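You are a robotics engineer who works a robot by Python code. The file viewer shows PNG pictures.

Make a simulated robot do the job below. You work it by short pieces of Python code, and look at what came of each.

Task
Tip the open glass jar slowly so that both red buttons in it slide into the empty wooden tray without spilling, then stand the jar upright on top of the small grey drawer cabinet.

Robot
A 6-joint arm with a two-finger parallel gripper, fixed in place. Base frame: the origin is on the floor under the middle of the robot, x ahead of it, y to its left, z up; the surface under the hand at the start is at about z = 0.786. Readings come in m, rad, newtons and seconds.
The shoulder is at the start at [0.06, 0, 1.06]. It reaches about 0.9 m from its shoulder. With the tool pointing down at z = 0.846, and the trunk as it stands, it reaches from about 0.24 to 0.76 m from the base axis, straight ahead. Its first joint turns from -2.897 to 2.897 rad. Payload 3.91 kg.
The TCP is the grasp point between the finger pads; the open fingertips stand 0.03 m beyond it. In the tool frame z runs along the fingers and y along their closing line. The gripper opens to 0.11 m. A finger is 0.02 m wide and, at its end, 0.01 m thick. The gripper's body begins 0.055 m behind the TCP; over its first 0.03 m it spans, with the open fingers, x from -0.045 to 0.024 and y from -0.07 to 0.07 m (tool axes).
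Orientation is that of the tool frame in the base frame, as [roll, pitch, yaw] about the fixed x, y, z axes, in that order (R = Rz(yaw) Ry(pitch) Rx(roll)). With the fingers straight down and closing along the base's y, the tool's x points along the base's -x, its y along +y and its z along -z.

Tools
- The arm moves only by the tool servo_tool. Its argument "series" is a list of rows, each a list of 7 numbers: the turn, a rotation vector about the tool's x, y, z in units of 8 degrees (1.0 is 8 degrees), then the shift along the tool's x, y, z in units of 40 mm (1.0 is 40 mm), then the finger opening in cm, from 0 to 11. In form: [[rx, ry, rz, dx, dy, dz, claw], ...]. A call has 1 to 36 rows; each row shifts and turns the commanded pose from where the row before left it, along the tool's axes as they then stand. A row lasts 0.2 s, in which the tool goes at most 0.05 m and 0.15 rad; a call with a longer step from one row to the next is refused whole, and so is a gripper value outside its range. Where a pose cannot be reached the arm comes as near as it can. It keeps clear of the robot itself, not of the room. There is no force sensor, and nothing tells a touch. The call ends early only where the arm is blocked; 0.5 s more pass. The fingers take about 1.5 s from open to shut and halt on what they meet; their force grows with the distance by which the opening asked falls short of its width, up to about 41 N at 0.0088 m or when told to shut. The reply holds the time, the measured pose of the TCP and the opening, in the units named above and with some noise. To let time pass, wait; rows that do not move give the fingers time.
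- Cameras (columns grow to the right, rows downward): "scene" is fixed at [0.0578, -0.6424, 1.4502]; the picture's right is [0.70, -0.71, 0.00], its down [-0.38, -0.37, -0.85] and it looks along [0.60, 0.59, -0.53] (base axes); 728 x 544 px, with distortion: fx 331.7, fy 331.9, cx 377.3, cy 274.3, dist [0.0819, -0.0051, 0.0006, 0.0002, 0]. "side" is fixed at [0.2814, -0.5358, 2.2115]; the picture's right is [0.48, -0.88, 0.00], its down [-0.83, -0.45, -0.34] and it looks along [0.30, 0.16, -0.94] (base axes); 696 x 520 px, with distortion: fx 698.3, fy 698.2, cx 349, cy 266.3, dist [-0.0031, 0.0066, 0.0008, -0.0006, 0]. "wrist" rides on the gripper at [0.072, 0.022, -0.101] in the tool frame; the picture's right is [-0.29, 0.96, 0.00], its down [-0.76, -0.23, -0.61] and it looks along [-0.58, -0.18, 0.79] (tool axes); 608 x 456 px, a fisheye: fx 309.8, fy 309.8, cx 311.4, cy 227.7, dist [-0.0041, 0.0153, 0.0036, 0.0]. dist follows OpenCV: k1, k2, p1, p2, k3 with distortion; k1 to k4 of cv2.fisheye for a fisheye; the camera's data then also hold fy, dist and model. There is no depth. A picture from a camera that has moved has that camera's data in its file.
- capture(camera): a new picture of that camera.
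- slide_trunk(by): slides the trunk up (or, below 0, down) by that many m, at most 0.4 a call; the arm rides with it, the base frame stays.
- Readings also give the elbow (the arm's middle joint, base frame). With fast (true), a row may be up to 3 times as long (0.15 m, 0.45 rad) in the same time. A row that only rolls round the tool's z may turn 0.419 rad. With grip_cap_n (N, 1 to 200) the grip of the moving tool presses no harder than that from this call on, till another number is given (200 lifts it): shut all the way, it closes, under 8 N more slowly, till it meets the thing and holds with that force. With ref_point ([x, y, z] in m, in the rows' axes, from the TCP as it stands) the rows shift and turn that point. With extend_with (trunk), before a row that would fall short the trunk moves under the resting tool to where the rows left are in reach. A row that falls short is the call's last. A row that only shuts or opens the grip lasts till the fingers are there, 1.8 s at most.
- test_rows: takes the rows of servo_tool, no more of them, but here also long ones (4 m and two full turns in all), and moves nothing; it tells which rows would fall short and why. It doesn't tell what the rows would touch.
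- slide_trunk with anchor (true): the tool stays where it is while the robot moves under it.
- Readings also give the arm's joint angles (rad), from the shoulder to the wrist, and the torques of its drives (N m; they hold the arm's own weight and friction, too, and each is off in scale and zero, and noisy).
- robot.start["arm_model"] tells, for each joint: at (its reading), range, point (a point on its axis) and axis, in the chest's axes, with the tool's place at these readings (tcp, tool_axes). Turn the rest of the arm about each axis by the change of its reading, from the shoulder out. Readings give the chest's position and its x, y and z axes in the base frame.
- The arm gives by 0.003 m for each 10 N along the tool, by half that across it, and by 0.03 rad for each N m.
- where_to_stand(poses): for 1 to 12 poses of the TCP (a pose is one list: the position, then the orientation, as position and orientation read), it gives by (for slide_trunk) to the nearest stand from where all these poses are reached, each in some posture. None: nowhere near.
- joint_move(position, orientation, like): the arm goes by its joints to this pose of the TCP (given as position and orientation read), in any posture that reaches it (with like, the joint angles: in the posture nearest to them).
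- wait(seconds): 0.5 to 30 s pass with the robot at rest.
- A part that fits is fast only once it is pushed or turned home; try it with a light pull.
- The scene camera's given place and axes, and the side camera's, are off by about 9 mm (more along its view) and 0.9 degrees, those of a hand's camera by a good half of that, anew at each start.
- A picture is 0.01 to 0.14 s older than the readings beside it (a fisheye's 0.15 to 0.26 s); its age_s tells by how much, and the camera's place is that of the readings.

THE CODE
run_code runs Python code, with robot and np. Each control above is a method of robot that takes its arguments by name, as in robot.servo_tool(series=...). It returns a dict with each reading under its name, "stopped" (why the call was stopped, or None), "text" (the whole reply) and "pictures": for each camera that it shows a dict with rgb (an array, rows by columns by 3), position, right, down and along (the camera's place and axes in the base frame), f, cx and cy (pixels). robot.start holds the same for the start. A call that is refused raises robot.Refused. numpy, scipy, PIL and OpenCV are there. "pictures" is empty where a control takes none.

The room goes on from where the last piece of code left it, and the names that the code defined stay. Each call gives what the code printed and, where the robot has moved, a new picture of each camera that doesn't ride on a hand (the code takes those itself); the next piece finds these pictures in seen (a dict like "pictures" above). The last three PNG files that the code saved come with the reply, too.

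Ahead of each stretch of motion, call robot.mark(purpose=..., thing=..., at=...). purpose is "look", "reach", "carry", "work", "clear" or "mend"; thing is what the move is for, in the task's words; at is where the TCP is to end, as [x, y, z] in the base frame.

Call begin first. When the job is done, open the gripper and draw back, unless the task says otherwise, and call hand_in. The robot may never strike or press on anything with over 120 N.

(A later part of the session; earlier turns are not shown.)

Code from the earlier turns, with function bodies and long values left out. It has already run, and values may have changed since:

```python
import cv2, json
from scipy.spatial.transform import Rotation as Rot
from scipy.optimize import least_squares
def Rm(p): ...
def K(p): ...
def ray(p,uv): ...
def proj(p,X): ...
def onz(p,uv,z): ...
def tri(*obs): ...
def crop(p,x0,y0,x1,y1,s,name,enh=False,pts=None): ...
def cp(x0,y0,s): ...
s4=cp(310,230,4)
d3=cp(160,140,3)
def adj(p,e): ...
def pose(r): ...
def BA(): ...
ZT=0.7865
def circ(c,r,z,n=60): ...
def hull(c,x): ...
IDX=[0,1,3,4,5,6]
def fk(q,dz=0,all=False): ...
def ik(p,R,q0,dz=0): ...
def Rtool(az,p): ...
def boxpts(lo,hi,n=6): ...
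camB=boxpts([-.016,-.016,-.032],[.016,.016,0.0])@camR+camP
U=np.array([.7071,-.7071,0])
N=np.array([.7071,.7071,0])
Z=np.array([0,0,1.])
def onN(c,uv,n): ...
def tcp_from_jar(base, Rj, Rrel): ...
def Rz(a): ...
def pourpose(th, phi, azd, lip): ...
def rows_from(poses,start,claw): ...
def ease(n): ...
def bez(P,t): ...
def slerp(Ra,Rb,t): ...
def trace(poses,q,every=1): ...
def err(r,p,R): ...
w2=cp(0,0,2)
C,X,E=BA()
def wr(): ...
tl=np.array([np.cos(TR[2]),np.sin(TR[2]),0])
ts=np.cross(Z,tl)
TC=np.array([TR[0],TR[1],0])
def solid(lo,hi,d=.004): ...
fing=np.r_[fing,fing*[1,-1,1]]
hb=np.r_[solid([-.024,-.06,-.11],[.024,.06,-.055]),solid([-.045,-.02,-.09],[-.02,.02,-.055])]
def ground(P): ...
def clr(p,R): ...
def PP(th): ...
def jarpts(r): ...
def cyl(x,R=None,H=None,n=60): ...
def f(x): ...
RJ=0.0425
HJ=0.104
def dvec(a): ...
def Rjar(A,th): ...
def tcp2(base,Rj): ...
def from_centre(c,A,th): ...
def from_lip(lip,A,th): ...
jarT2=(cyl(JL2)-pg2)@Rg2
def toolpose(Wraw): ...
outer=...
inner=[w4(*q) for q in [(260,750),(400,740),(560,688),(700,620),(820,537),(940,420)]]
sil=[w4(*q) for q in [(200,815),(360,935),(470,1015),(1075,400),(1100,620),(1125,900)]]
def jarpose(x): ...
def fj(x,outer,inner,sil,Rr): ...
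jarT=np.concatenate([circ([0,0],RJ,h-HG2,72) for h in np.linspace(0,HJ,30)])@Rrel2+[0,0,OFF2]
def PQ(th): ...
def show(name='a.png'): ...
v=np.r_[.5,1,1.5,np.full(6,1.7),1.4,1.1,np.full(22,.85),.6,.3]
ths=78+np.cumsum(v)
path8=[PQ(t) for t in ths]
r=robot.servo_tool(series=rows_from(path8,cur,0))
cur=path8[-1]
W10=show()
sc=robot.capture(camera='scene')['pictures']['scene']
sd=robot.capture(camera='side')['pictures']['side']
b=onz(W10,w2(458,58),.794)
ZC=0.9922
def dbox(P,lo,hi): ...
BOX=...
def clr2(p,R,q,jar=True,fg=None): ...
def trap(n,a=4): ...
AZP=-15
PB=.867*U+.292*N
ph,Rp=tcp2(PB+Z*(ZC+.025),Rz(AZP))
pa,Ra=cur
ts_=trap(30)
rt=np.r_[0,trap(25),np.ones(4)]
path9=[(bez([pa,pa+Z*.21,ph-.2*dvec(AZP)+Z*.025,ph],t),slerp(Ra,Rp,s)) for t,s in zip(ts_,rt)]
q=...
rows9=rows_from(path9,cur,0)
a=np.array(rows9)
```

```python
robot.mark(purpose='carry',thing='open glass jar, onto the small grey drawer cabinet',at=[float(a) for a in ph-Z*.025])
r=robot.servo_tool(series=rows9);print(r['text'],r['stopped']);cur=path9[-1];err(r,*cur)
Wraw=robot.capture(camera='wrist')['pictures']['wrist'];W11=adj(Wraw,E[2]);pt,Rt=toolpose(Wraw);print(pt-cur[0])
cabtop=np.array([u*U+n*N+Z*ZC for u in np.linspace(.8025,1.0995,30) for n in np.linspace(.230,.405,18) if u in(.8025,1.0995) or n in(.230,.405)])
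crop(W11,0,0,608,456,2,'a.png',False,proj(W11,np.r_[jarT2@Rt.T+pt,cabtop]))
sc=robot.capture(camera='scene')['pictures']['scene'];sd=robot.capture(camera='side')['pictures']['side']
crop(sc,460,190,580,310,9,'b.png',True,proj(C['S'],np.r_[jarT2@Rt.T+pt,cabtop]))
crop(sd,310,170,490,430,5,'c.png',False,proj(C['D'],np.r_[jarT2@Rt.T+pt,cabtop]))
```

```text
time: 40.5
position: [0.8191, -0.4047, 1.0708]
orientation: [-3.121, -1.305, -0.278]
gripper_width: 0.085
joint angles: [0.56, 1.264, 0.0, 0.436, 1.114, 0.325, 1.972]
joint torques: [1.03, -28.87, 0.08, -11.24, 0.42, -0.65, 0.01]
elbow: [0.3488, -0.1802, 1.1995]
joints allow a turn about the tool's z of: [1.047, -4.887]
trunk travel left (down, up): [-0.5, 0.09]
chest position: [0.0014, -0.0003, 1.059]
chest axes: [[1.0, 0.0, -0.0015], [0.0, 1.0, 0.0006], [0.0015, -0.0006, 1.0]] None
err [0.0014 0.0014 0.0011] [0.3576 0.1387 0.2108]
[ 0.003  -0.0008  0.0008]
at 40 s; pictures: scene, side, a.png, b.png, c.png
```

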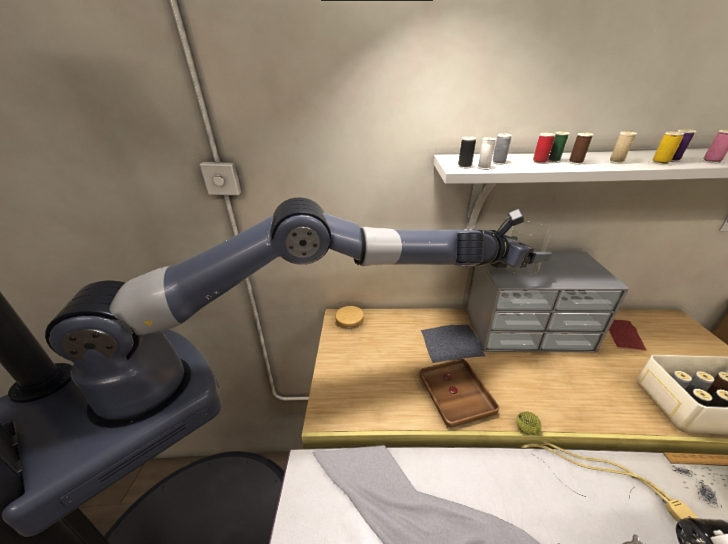

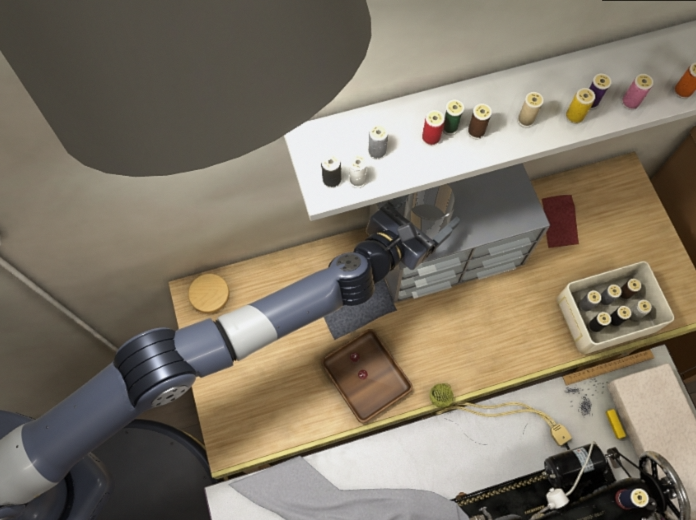

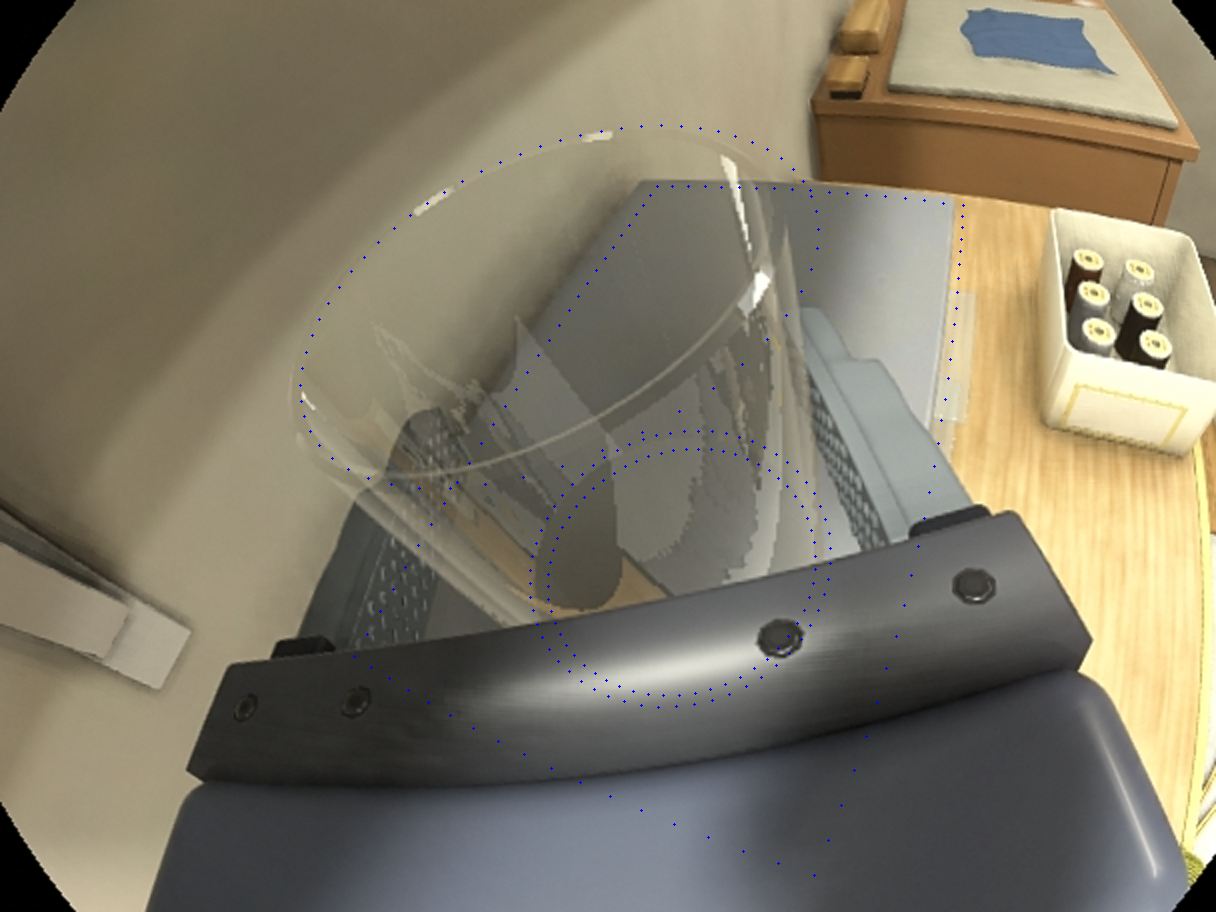

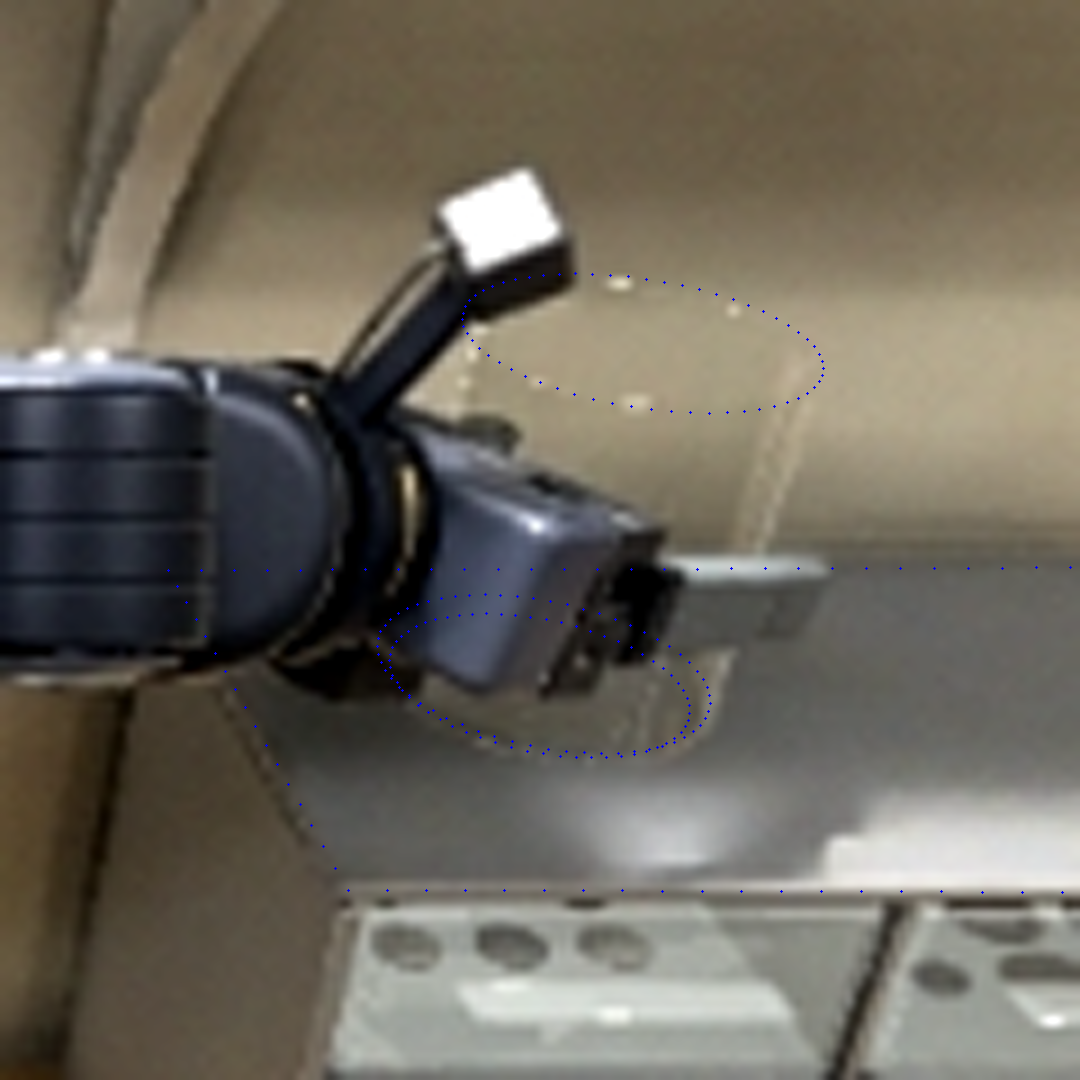

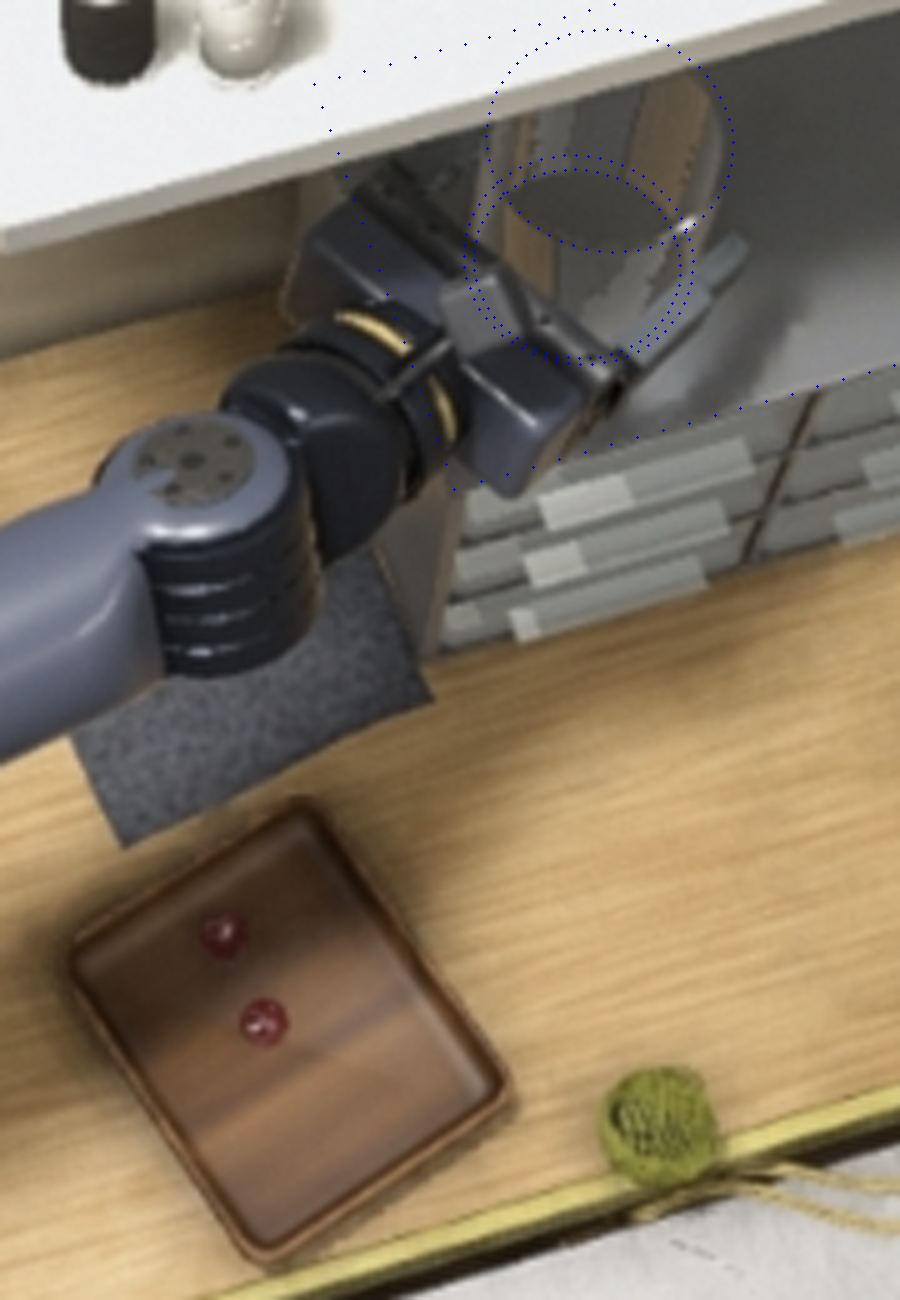

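```python
acc=[robot.capture(camera='scene')['pictures']['scene']['rgb'].astype(float) for _ in range(3)]
sc2=dict(sc);sc2['rgb']=np.mean(acc,0).astype(np.uint8)
crop(sc2,495,210,565,285,14,'a.png',True)
sd=robot.capture(camera='side')['pictures']['side']
crop(sd,395,175,470,255,13,'b.png',True)
Wraw=robot.capture(camera='wrist')['pictures']['wrist'];W11=adj(Wraw,E[2]);pt,Rt=toolpose(Wraw);print(pt-cur[0],np.degrees(Rot.from_matrix(Rt@cur[1].T).as_rotvec()))
crop(W11,130,50,430,320,4,'c.png',True)
```

```text
[ 0.003  -0.0008  0.0008] [0.2734 0.0908 0.1142]
at 40 s; pictures: a.png, b.png, c.png
```

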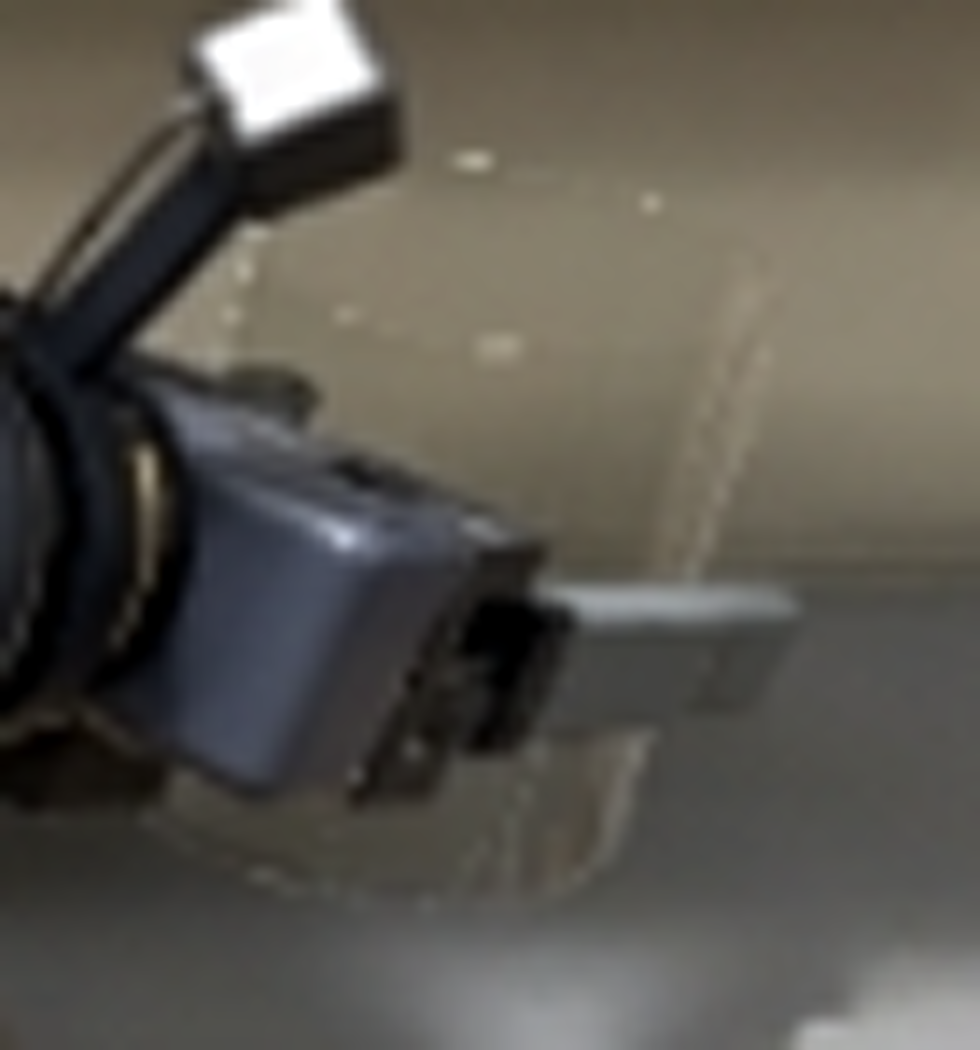

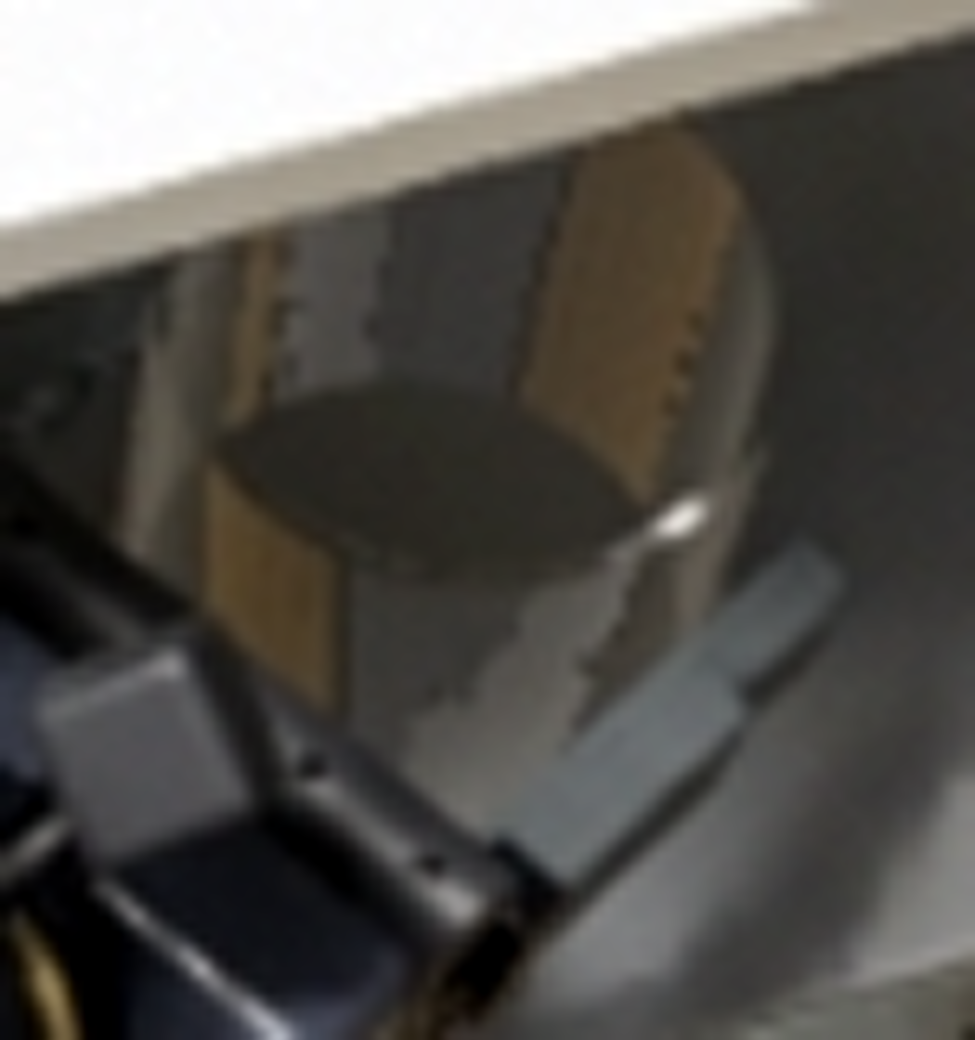

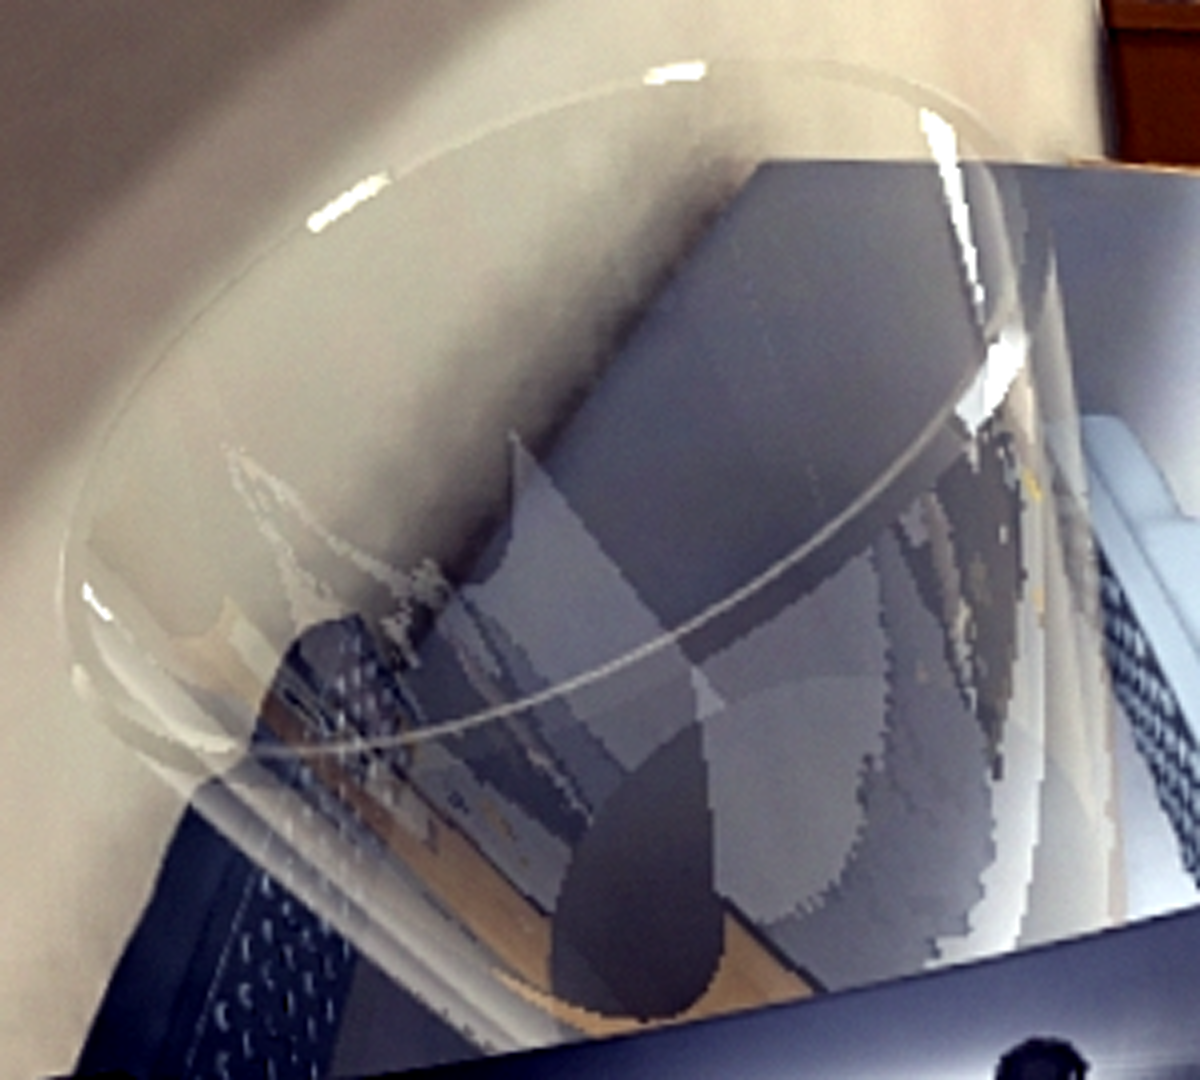

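```python
s14=cp(495,210,14);d13=cp(395,175,13)
def ringw(x,rad,z):
    Rj=Rot.from_rotvec([x[3],x[4],0]).as_matrix();return circ([0,0],rad,z,180)@Rj.T+x[:3]
def dist(c,P,pts):
    h=cv2.convexHull(proj(c,P).astype(np.float32));return [cv2.pointPolygonTest(h,(float(u),float(v)),True) for u,v in pts]
def full(x): return np.r_[ringw(x,RJ,HJ),ringw(x,RJ,.004),ringw(x,RJ-.004,0)]
def fs(x):
    return np.r_[dist(C['S'],ringw(x,RJ-.0015,HJ),[s14(*q) for q in[(472,160),(651,203),(347,314),(498,347)]]),
      dist(C['S'],full(x),[s14(*q) for q in[(777,350),(702,570),(654,740),(615,850),(180,840),(265,882),(400,907),(540,900)]])]
def fd(x):
    return np.r_[dist(C['D'],ringw(x,RJ-.003,HJ),[d13(*q) for q in[(215,450),(330,535),(480,585),(600,560),(680,515),(690,125),(745,205)]]),
      dist(C['D'],ringw(x,RJ-.003,.005),[d13(*q) for q in[(300,400),(400,380),(520,398),(620,470)]])]
def fw(x):
    return np.r_[dist(W11,ringw(x,RJ,HJ),outer),dist(W11,ringw(x,RJ-.003,HJ),inner),dist(W11,full(x),sil)]
x0=np.r_[PB+Z*(ZC+.025),0,0]
for nm,F in(('S+D',lambda x:np.r_[fs(x),fd(x)]),('W',fw),('all',lambda x:np.r_[fs(x),fd(x),.3*fw(x)])):
    o=least_squares(lambda x:F(x-1),x0+1,diff_step=1e-4);x=o.x-1;print(nm,x[:3]-x0[:3],np.degrees(x[3:]),np.round(o.fun,1))
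# cabinet top height again, with the wrist view
print(tri((C['S'],s4(1274,235)),(C['D'],d3(1168,256)),(W11,w2(953,200))),tri((C['S'],s4(1105,88)),(W11,w2(642,180))))
```

```text
S+D [ 0.0007 -0.0038  0.0004] [-1.3394  0.4044] [-0.2  0.4  0.2  0.4 -0.2  0.3  0.1  0.2 -0.1 -0.2 -0.  -0.4 -0.7  0.4
 -0.4 -0.  -0.  -0.5 -0.   0.2  0.  -0.3 -0. ]
W [0.0043 0.0002 0.0001] [-1.5494  0.3902] [-0.7  0.8 -0.3  0.7 -0.1 -0.1  0.2  0.2  0.9 -1.2  1.1 -0.1 -0.5  0.1
  1.   0.4  0.2 -0.8 -1.8  0.   1.8 -1.2 -0.6  1.3]
all [ 0.0018 -0.001   0.0002] [-1.7131  1.2106] [ 0.1  0.4 -0.4 -0.5 -1.5 -0.9 -1.1 -0.9 -0.3 -0.7 -0.7 -1.4 -1.1 -1.1
 -2.6 -2.5 -2.4 -0.  -0.3  1.5  1.   0.1 -0.2 -0.8 -0.1 -0.2  1.5  0.6
  0.1 -0.1 -0.4 -0.3 -1.  -0.4 -0.7 -0.1  0.2  0.6  0.6  0.7  0.7 -0.7
 -0.   0.6  0.9  1.   1.6]
(array([ 0.9437, -0.614 ,  0.9917]), [array([-0.3, -0.1]), array([ 0.3, -1.2]), array([2. , 1.6])]) (array([ 1.0807, -0.4875,  0.9891]), [array([ 0.4, -0.6]), array([0.4, 1.4])])
at 40 s; pictures: none, as the robot has not moved
```

```python
b0=x0[:3].copy();dR=np.radians([1.4,-.4,0]);pa,Ra=cur
def down(t):
    Q=Rot.from_rotvec(dR*min(1,t*1.3)).as_matrix();return b0+Q@(pa-b0)-Z*.0268*t,Q@Ra
tt=[.08,.25,.45,.63,.77,.87,.94,.98,1]
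path10=[down(t) for t in tt]
robot.mark(purpose='carry',thing='open glass jar, onto the small grey drawer cabinet',at=[float(a) for a in path10[-1][0]])
r=robot.servo_tool(series=rows_from(path10,cur,0));print(r['text'],r['stopped']);cur=path10[-1];err(r,*cur)
Wraw=robot.capture(camera='wrist')['pictures']['wrist'];W12=adj(Wraw,E[2]);pt,Rt=toolpose(Wraw);print(pt-cur[0],np.degrees(Rot.from_matrix(Rt@cur[1].T).as_rotvec()))
sc=robot.capture(camera='scene')['pictures']['scene']
crop(sc,495,210,565,290,13,'a.png',True,proj(C['S'],full(np.r_[PB+Z*ZC+[.001,-.003,0],0,0])[::3]))
crop(W12,130,50,430,320,4,'c.png',True)
```

```text
time: 42.5
position: [0.8188, -0.408, 1.0504]
orientation: [-3.055, -1.317, -0.343]
gripper_width: 0.085
joint angles: [0.564, 1.299, 0.0, 0.436, 1.253, 0.314, 1.847]
joint torques: [1.88, -19.51, 0.1, -5.44, -0.09, 0.13, 0.11]
elbow: [0.3471, -0.1841, 1.186]
joints allow a turn about the tool's z of: [1.047, -4.887]
trunk travel left (down, up): [-0.5, 0.09]
chest position: [0.0009, -0.0003, 1.0607]
chest axes: [[1.0, 0.0, -0.0008], [0.0, 1.0, 0.0002], [0.0008, -0.0002, 1.0]] None
err [ 0.0015 -0.0006  0.0075] [-0.3297 -0.4157  0.139 ]
[ 0.0032 -0.0025  0.0081] [-0.3757 -0.2828  0.1023]
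at 42 s; pictures: scene, side, a.png, c.png
```

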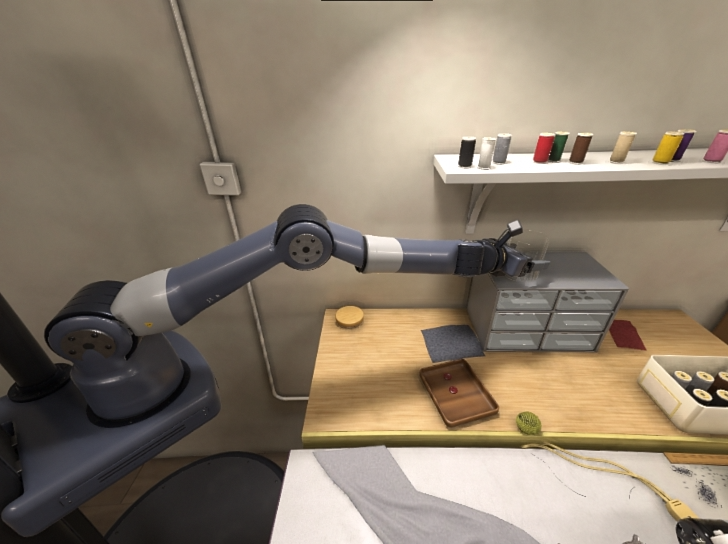

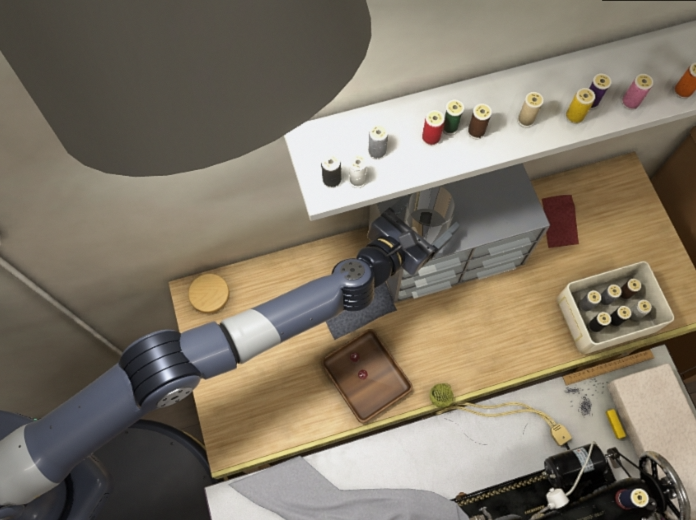

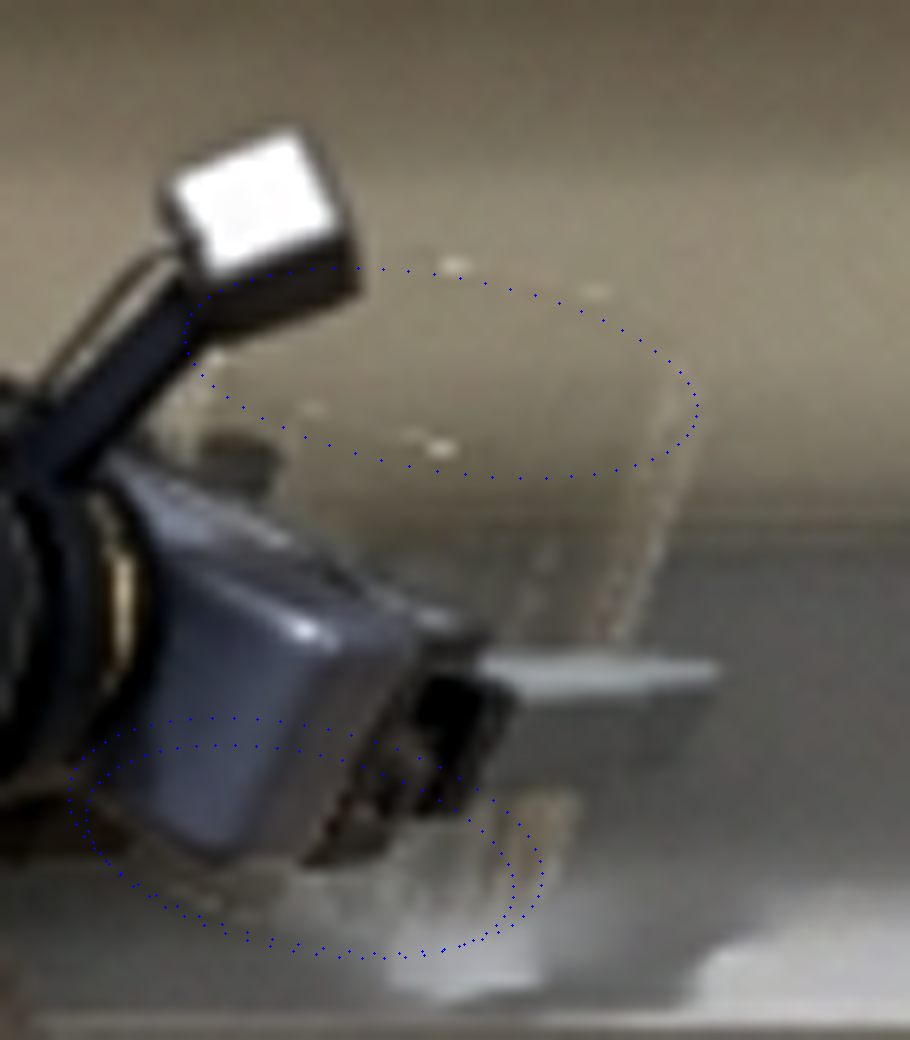

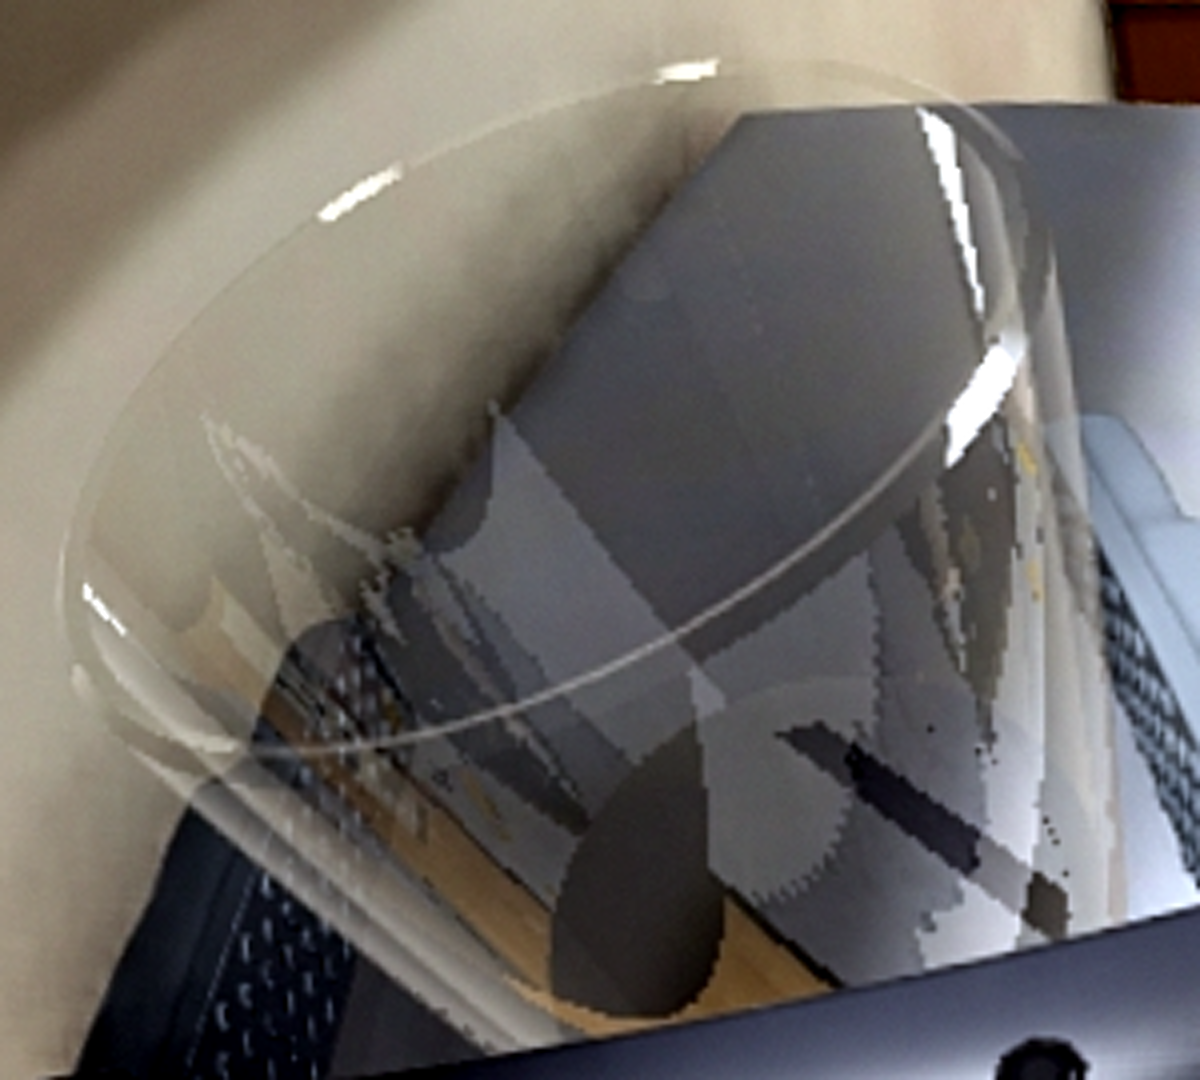

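```python
pa,Ra=cur;p1=pa+Z*.006
pend=p1-.15*Ra[:,2]
path11=[(p1,Ra),(p1,Ra)]+[(p1+(pend-p1)*t,Ra) for t in ease(11)]
q=np.array(r['joint angles'])
fo=fing+np.sign(fing[:,1:2])*[0,.0125,0]
for p,R in path11[1::3]+path11[-1:]:
    q,e=ik(p,R,q);print(p,np.round(q[IDX],2),clr2(p,R,q,False,fo))
rows=rows_from(path11,cur,[0]+[11]*12)
robot.mark(purpose='clear',thing='open glass jar',at=[float(a) for a in pend])
r=robot.servo_tool(series=rows);print(r['text'],r['stopped']);cur=path11[-1];err(r,*cur)
W13=wr();sc=robot.capture(camera='scene')['pictures']['scene'];sd=robot.capture(camera='side')['pictures']['side']
F=full(np.r_[PB+Z*(ZC+.003)+[.001,-.003,0],0,0])[::3]
crop(W13,0,0,608,456,2,'a.png',False,proj(W13,np.r_[F,cabtop+Z*.003]))
crop(sc,400,190,640,440,4,'b.png')
crop(sd,290,160,560,430,4,'c.png')
```

```text
[ 0.8173 -0.4074  1.0489] [0.56 1.3  0.43 1.22 0.32 1.89] {'cab': (0.027, 0.035), 'shelf': (0.062, 0.092), 'br': (0.064, 0.079), 'br2': (0.039, 0.079)}
[ 0.7931 -0.4011  1.0556] [0.57 1.2  0.62 1.49 0.31 1.6 ] {'cab': (0.034, 0.049), 'shelf': (0.063, 0.092), 'br': (0.067, 0.079), 'br2': (0.039, 0.092)}
[ 0.7372 -0.3865  1.071 ] [0.61 1.01 0.95 1.88 0.35 1.18] {'cab': (0.06, 0.092), 'shelf': (0.077, 0.097), 'br': (0.088, 0.092), 'br2': (0.05, 0.127)}
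[ 0.6882 -0.3737  1.0846] [0.64 0.87 1.17 2.03 0.41 1.  ] {'cab': (0.078, 0.138), 'shelf': (0.091, 0.099), 'br': (0.108, 0.12), 'br2': (0.075, 0.166)}
[ 0.6771 -0.3708  1.0876] [0.64 0.84 1.22 2.05 0.43 0.97] {'cab': (0.084, 0.148), 'shelf': (0.095, 0.1), 'br': (0.108, 0.128), 'br2': (0.082, 0.175)}
time: 46.0
position: [0.6764, -0.3711, 1.0894]
orientation: [-3.043, -1.307, -0.357]
gripper_width: 0.1099
joint angles: [0.648, 0.833, 0.0, 1.227, 2.044, 0.429, 0.977]
joint torques: [1.04, -20.93, 0.07, -8.06, 0.16, 0.65, 0.1]
elbow: [0.2625, -0.1486, 1.3272]
joints allow a turn about the tool's z of: [1.92, -4.014]
trunk travel left (down, up): [-0.5, 0.09]
chest position: [0.0009, -0.0005, 1.0605]
chest axes: [[1.0, 0.0, -0.0008], [0.0, 1.0, 0.0004], [0.0008, -0.0004, 1.0]] None
err [-0.0007 -0.0003  0.0018] [0.0321 0.0622 0.0016]
at 46 s; pictures: scene, side, a.png, b.png, c.png
```

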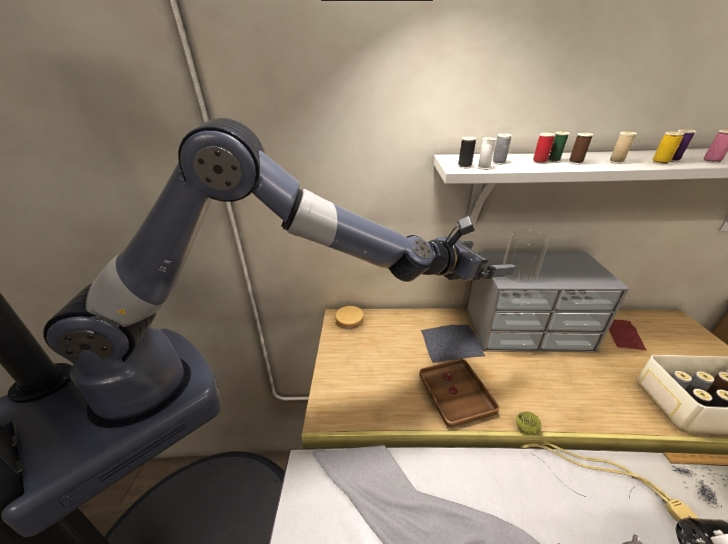

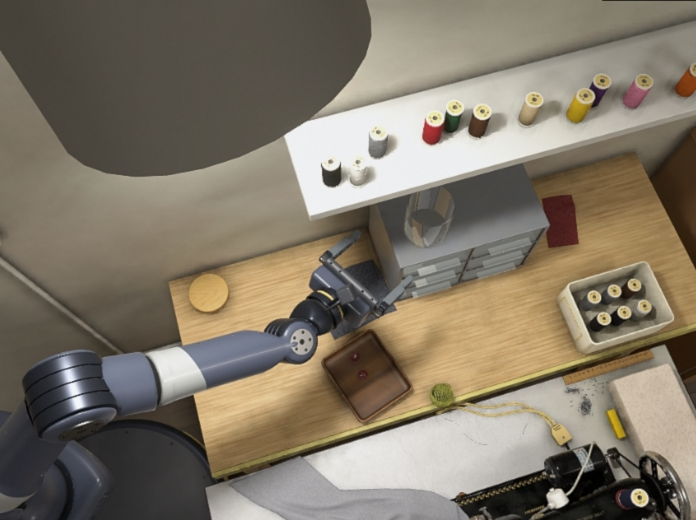

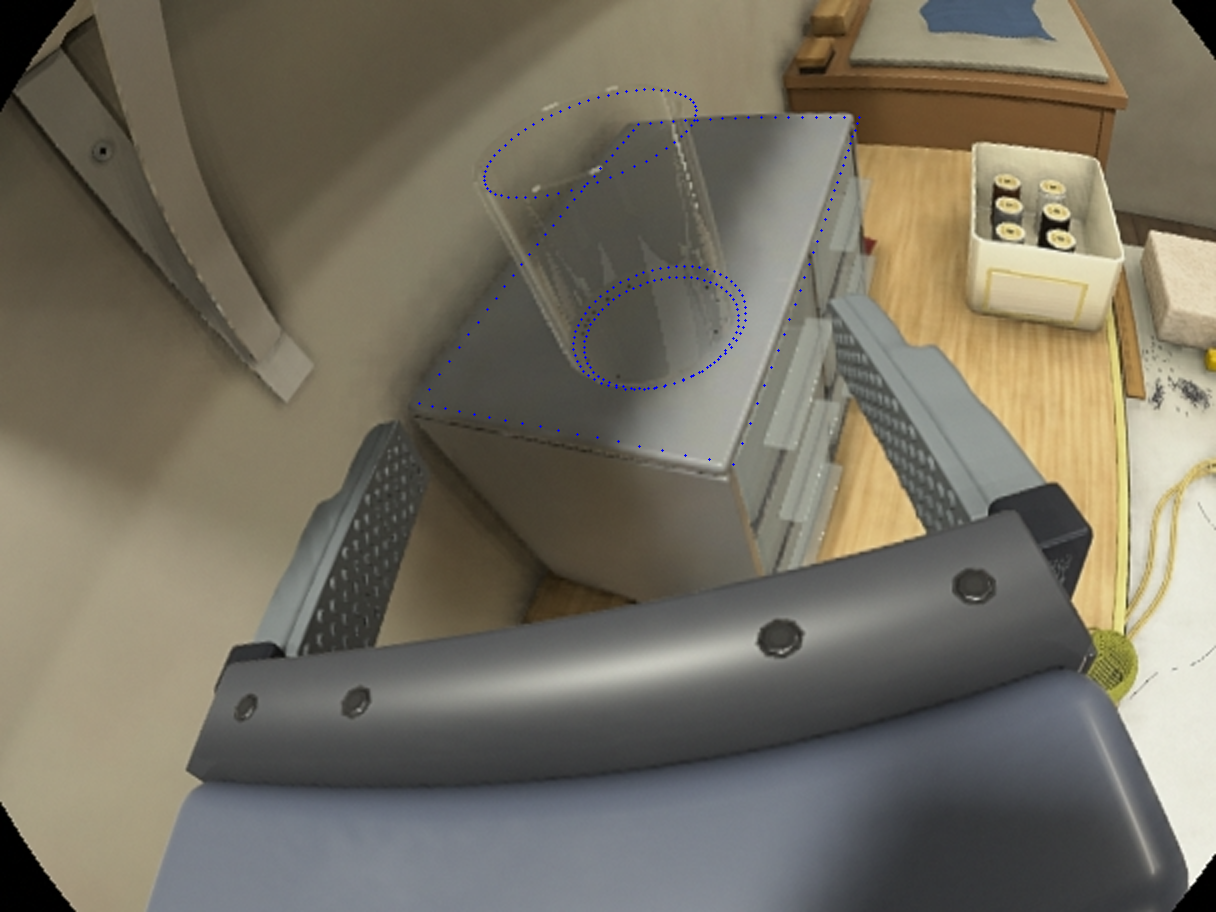

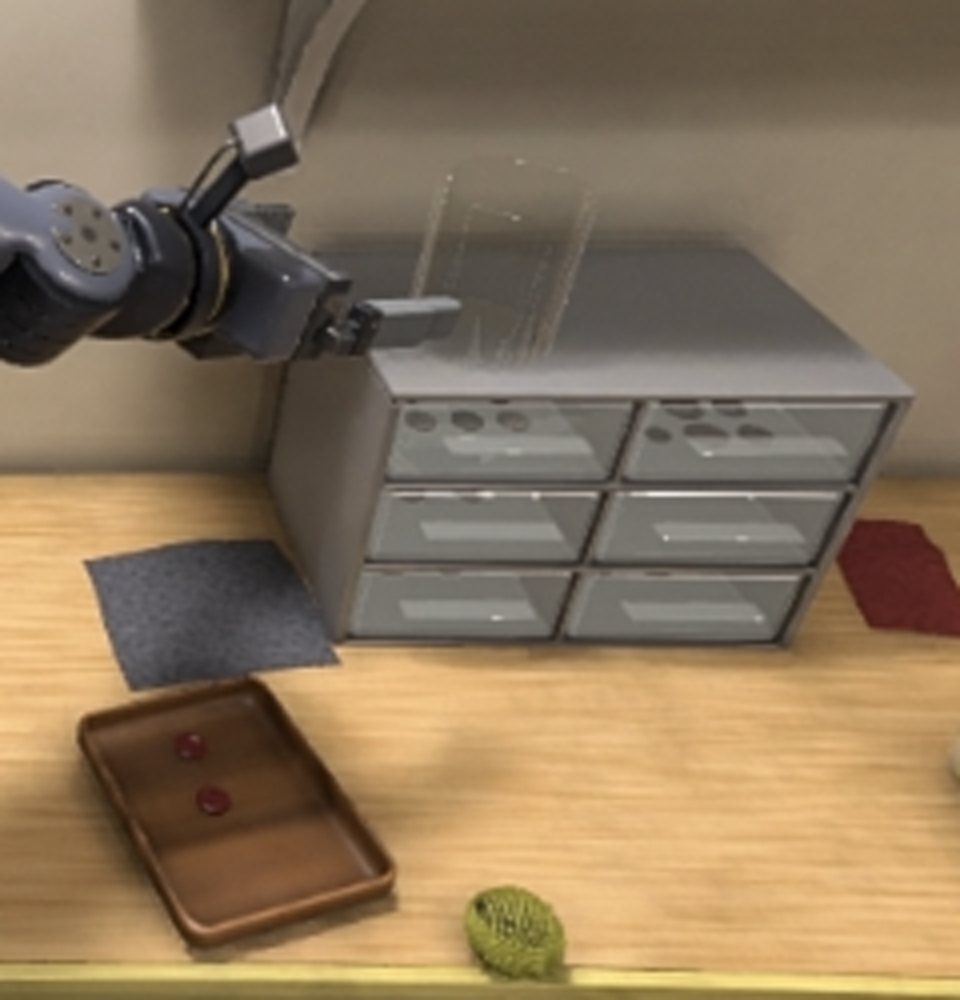

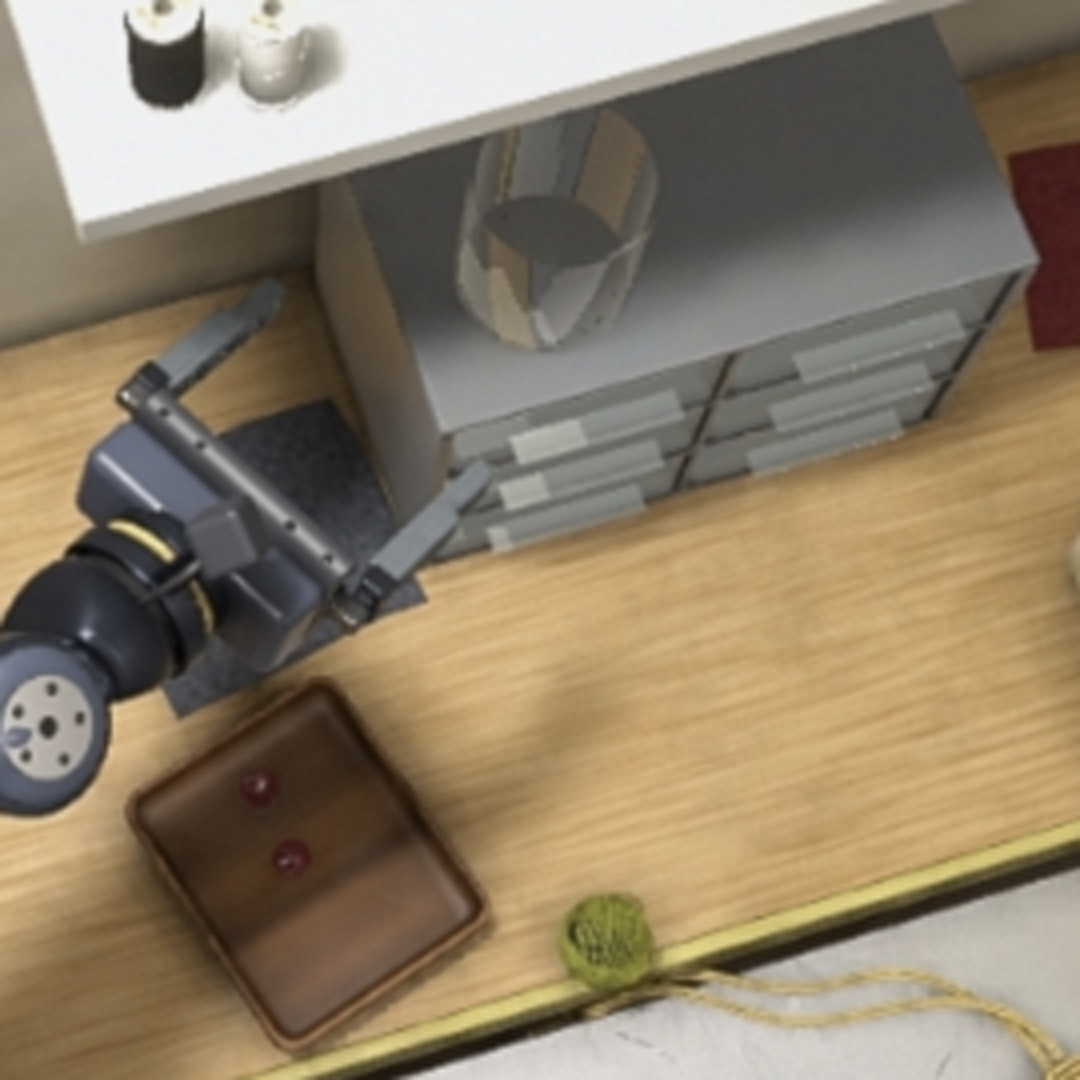

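Request:
hand_in()

```text
Handed in.
```

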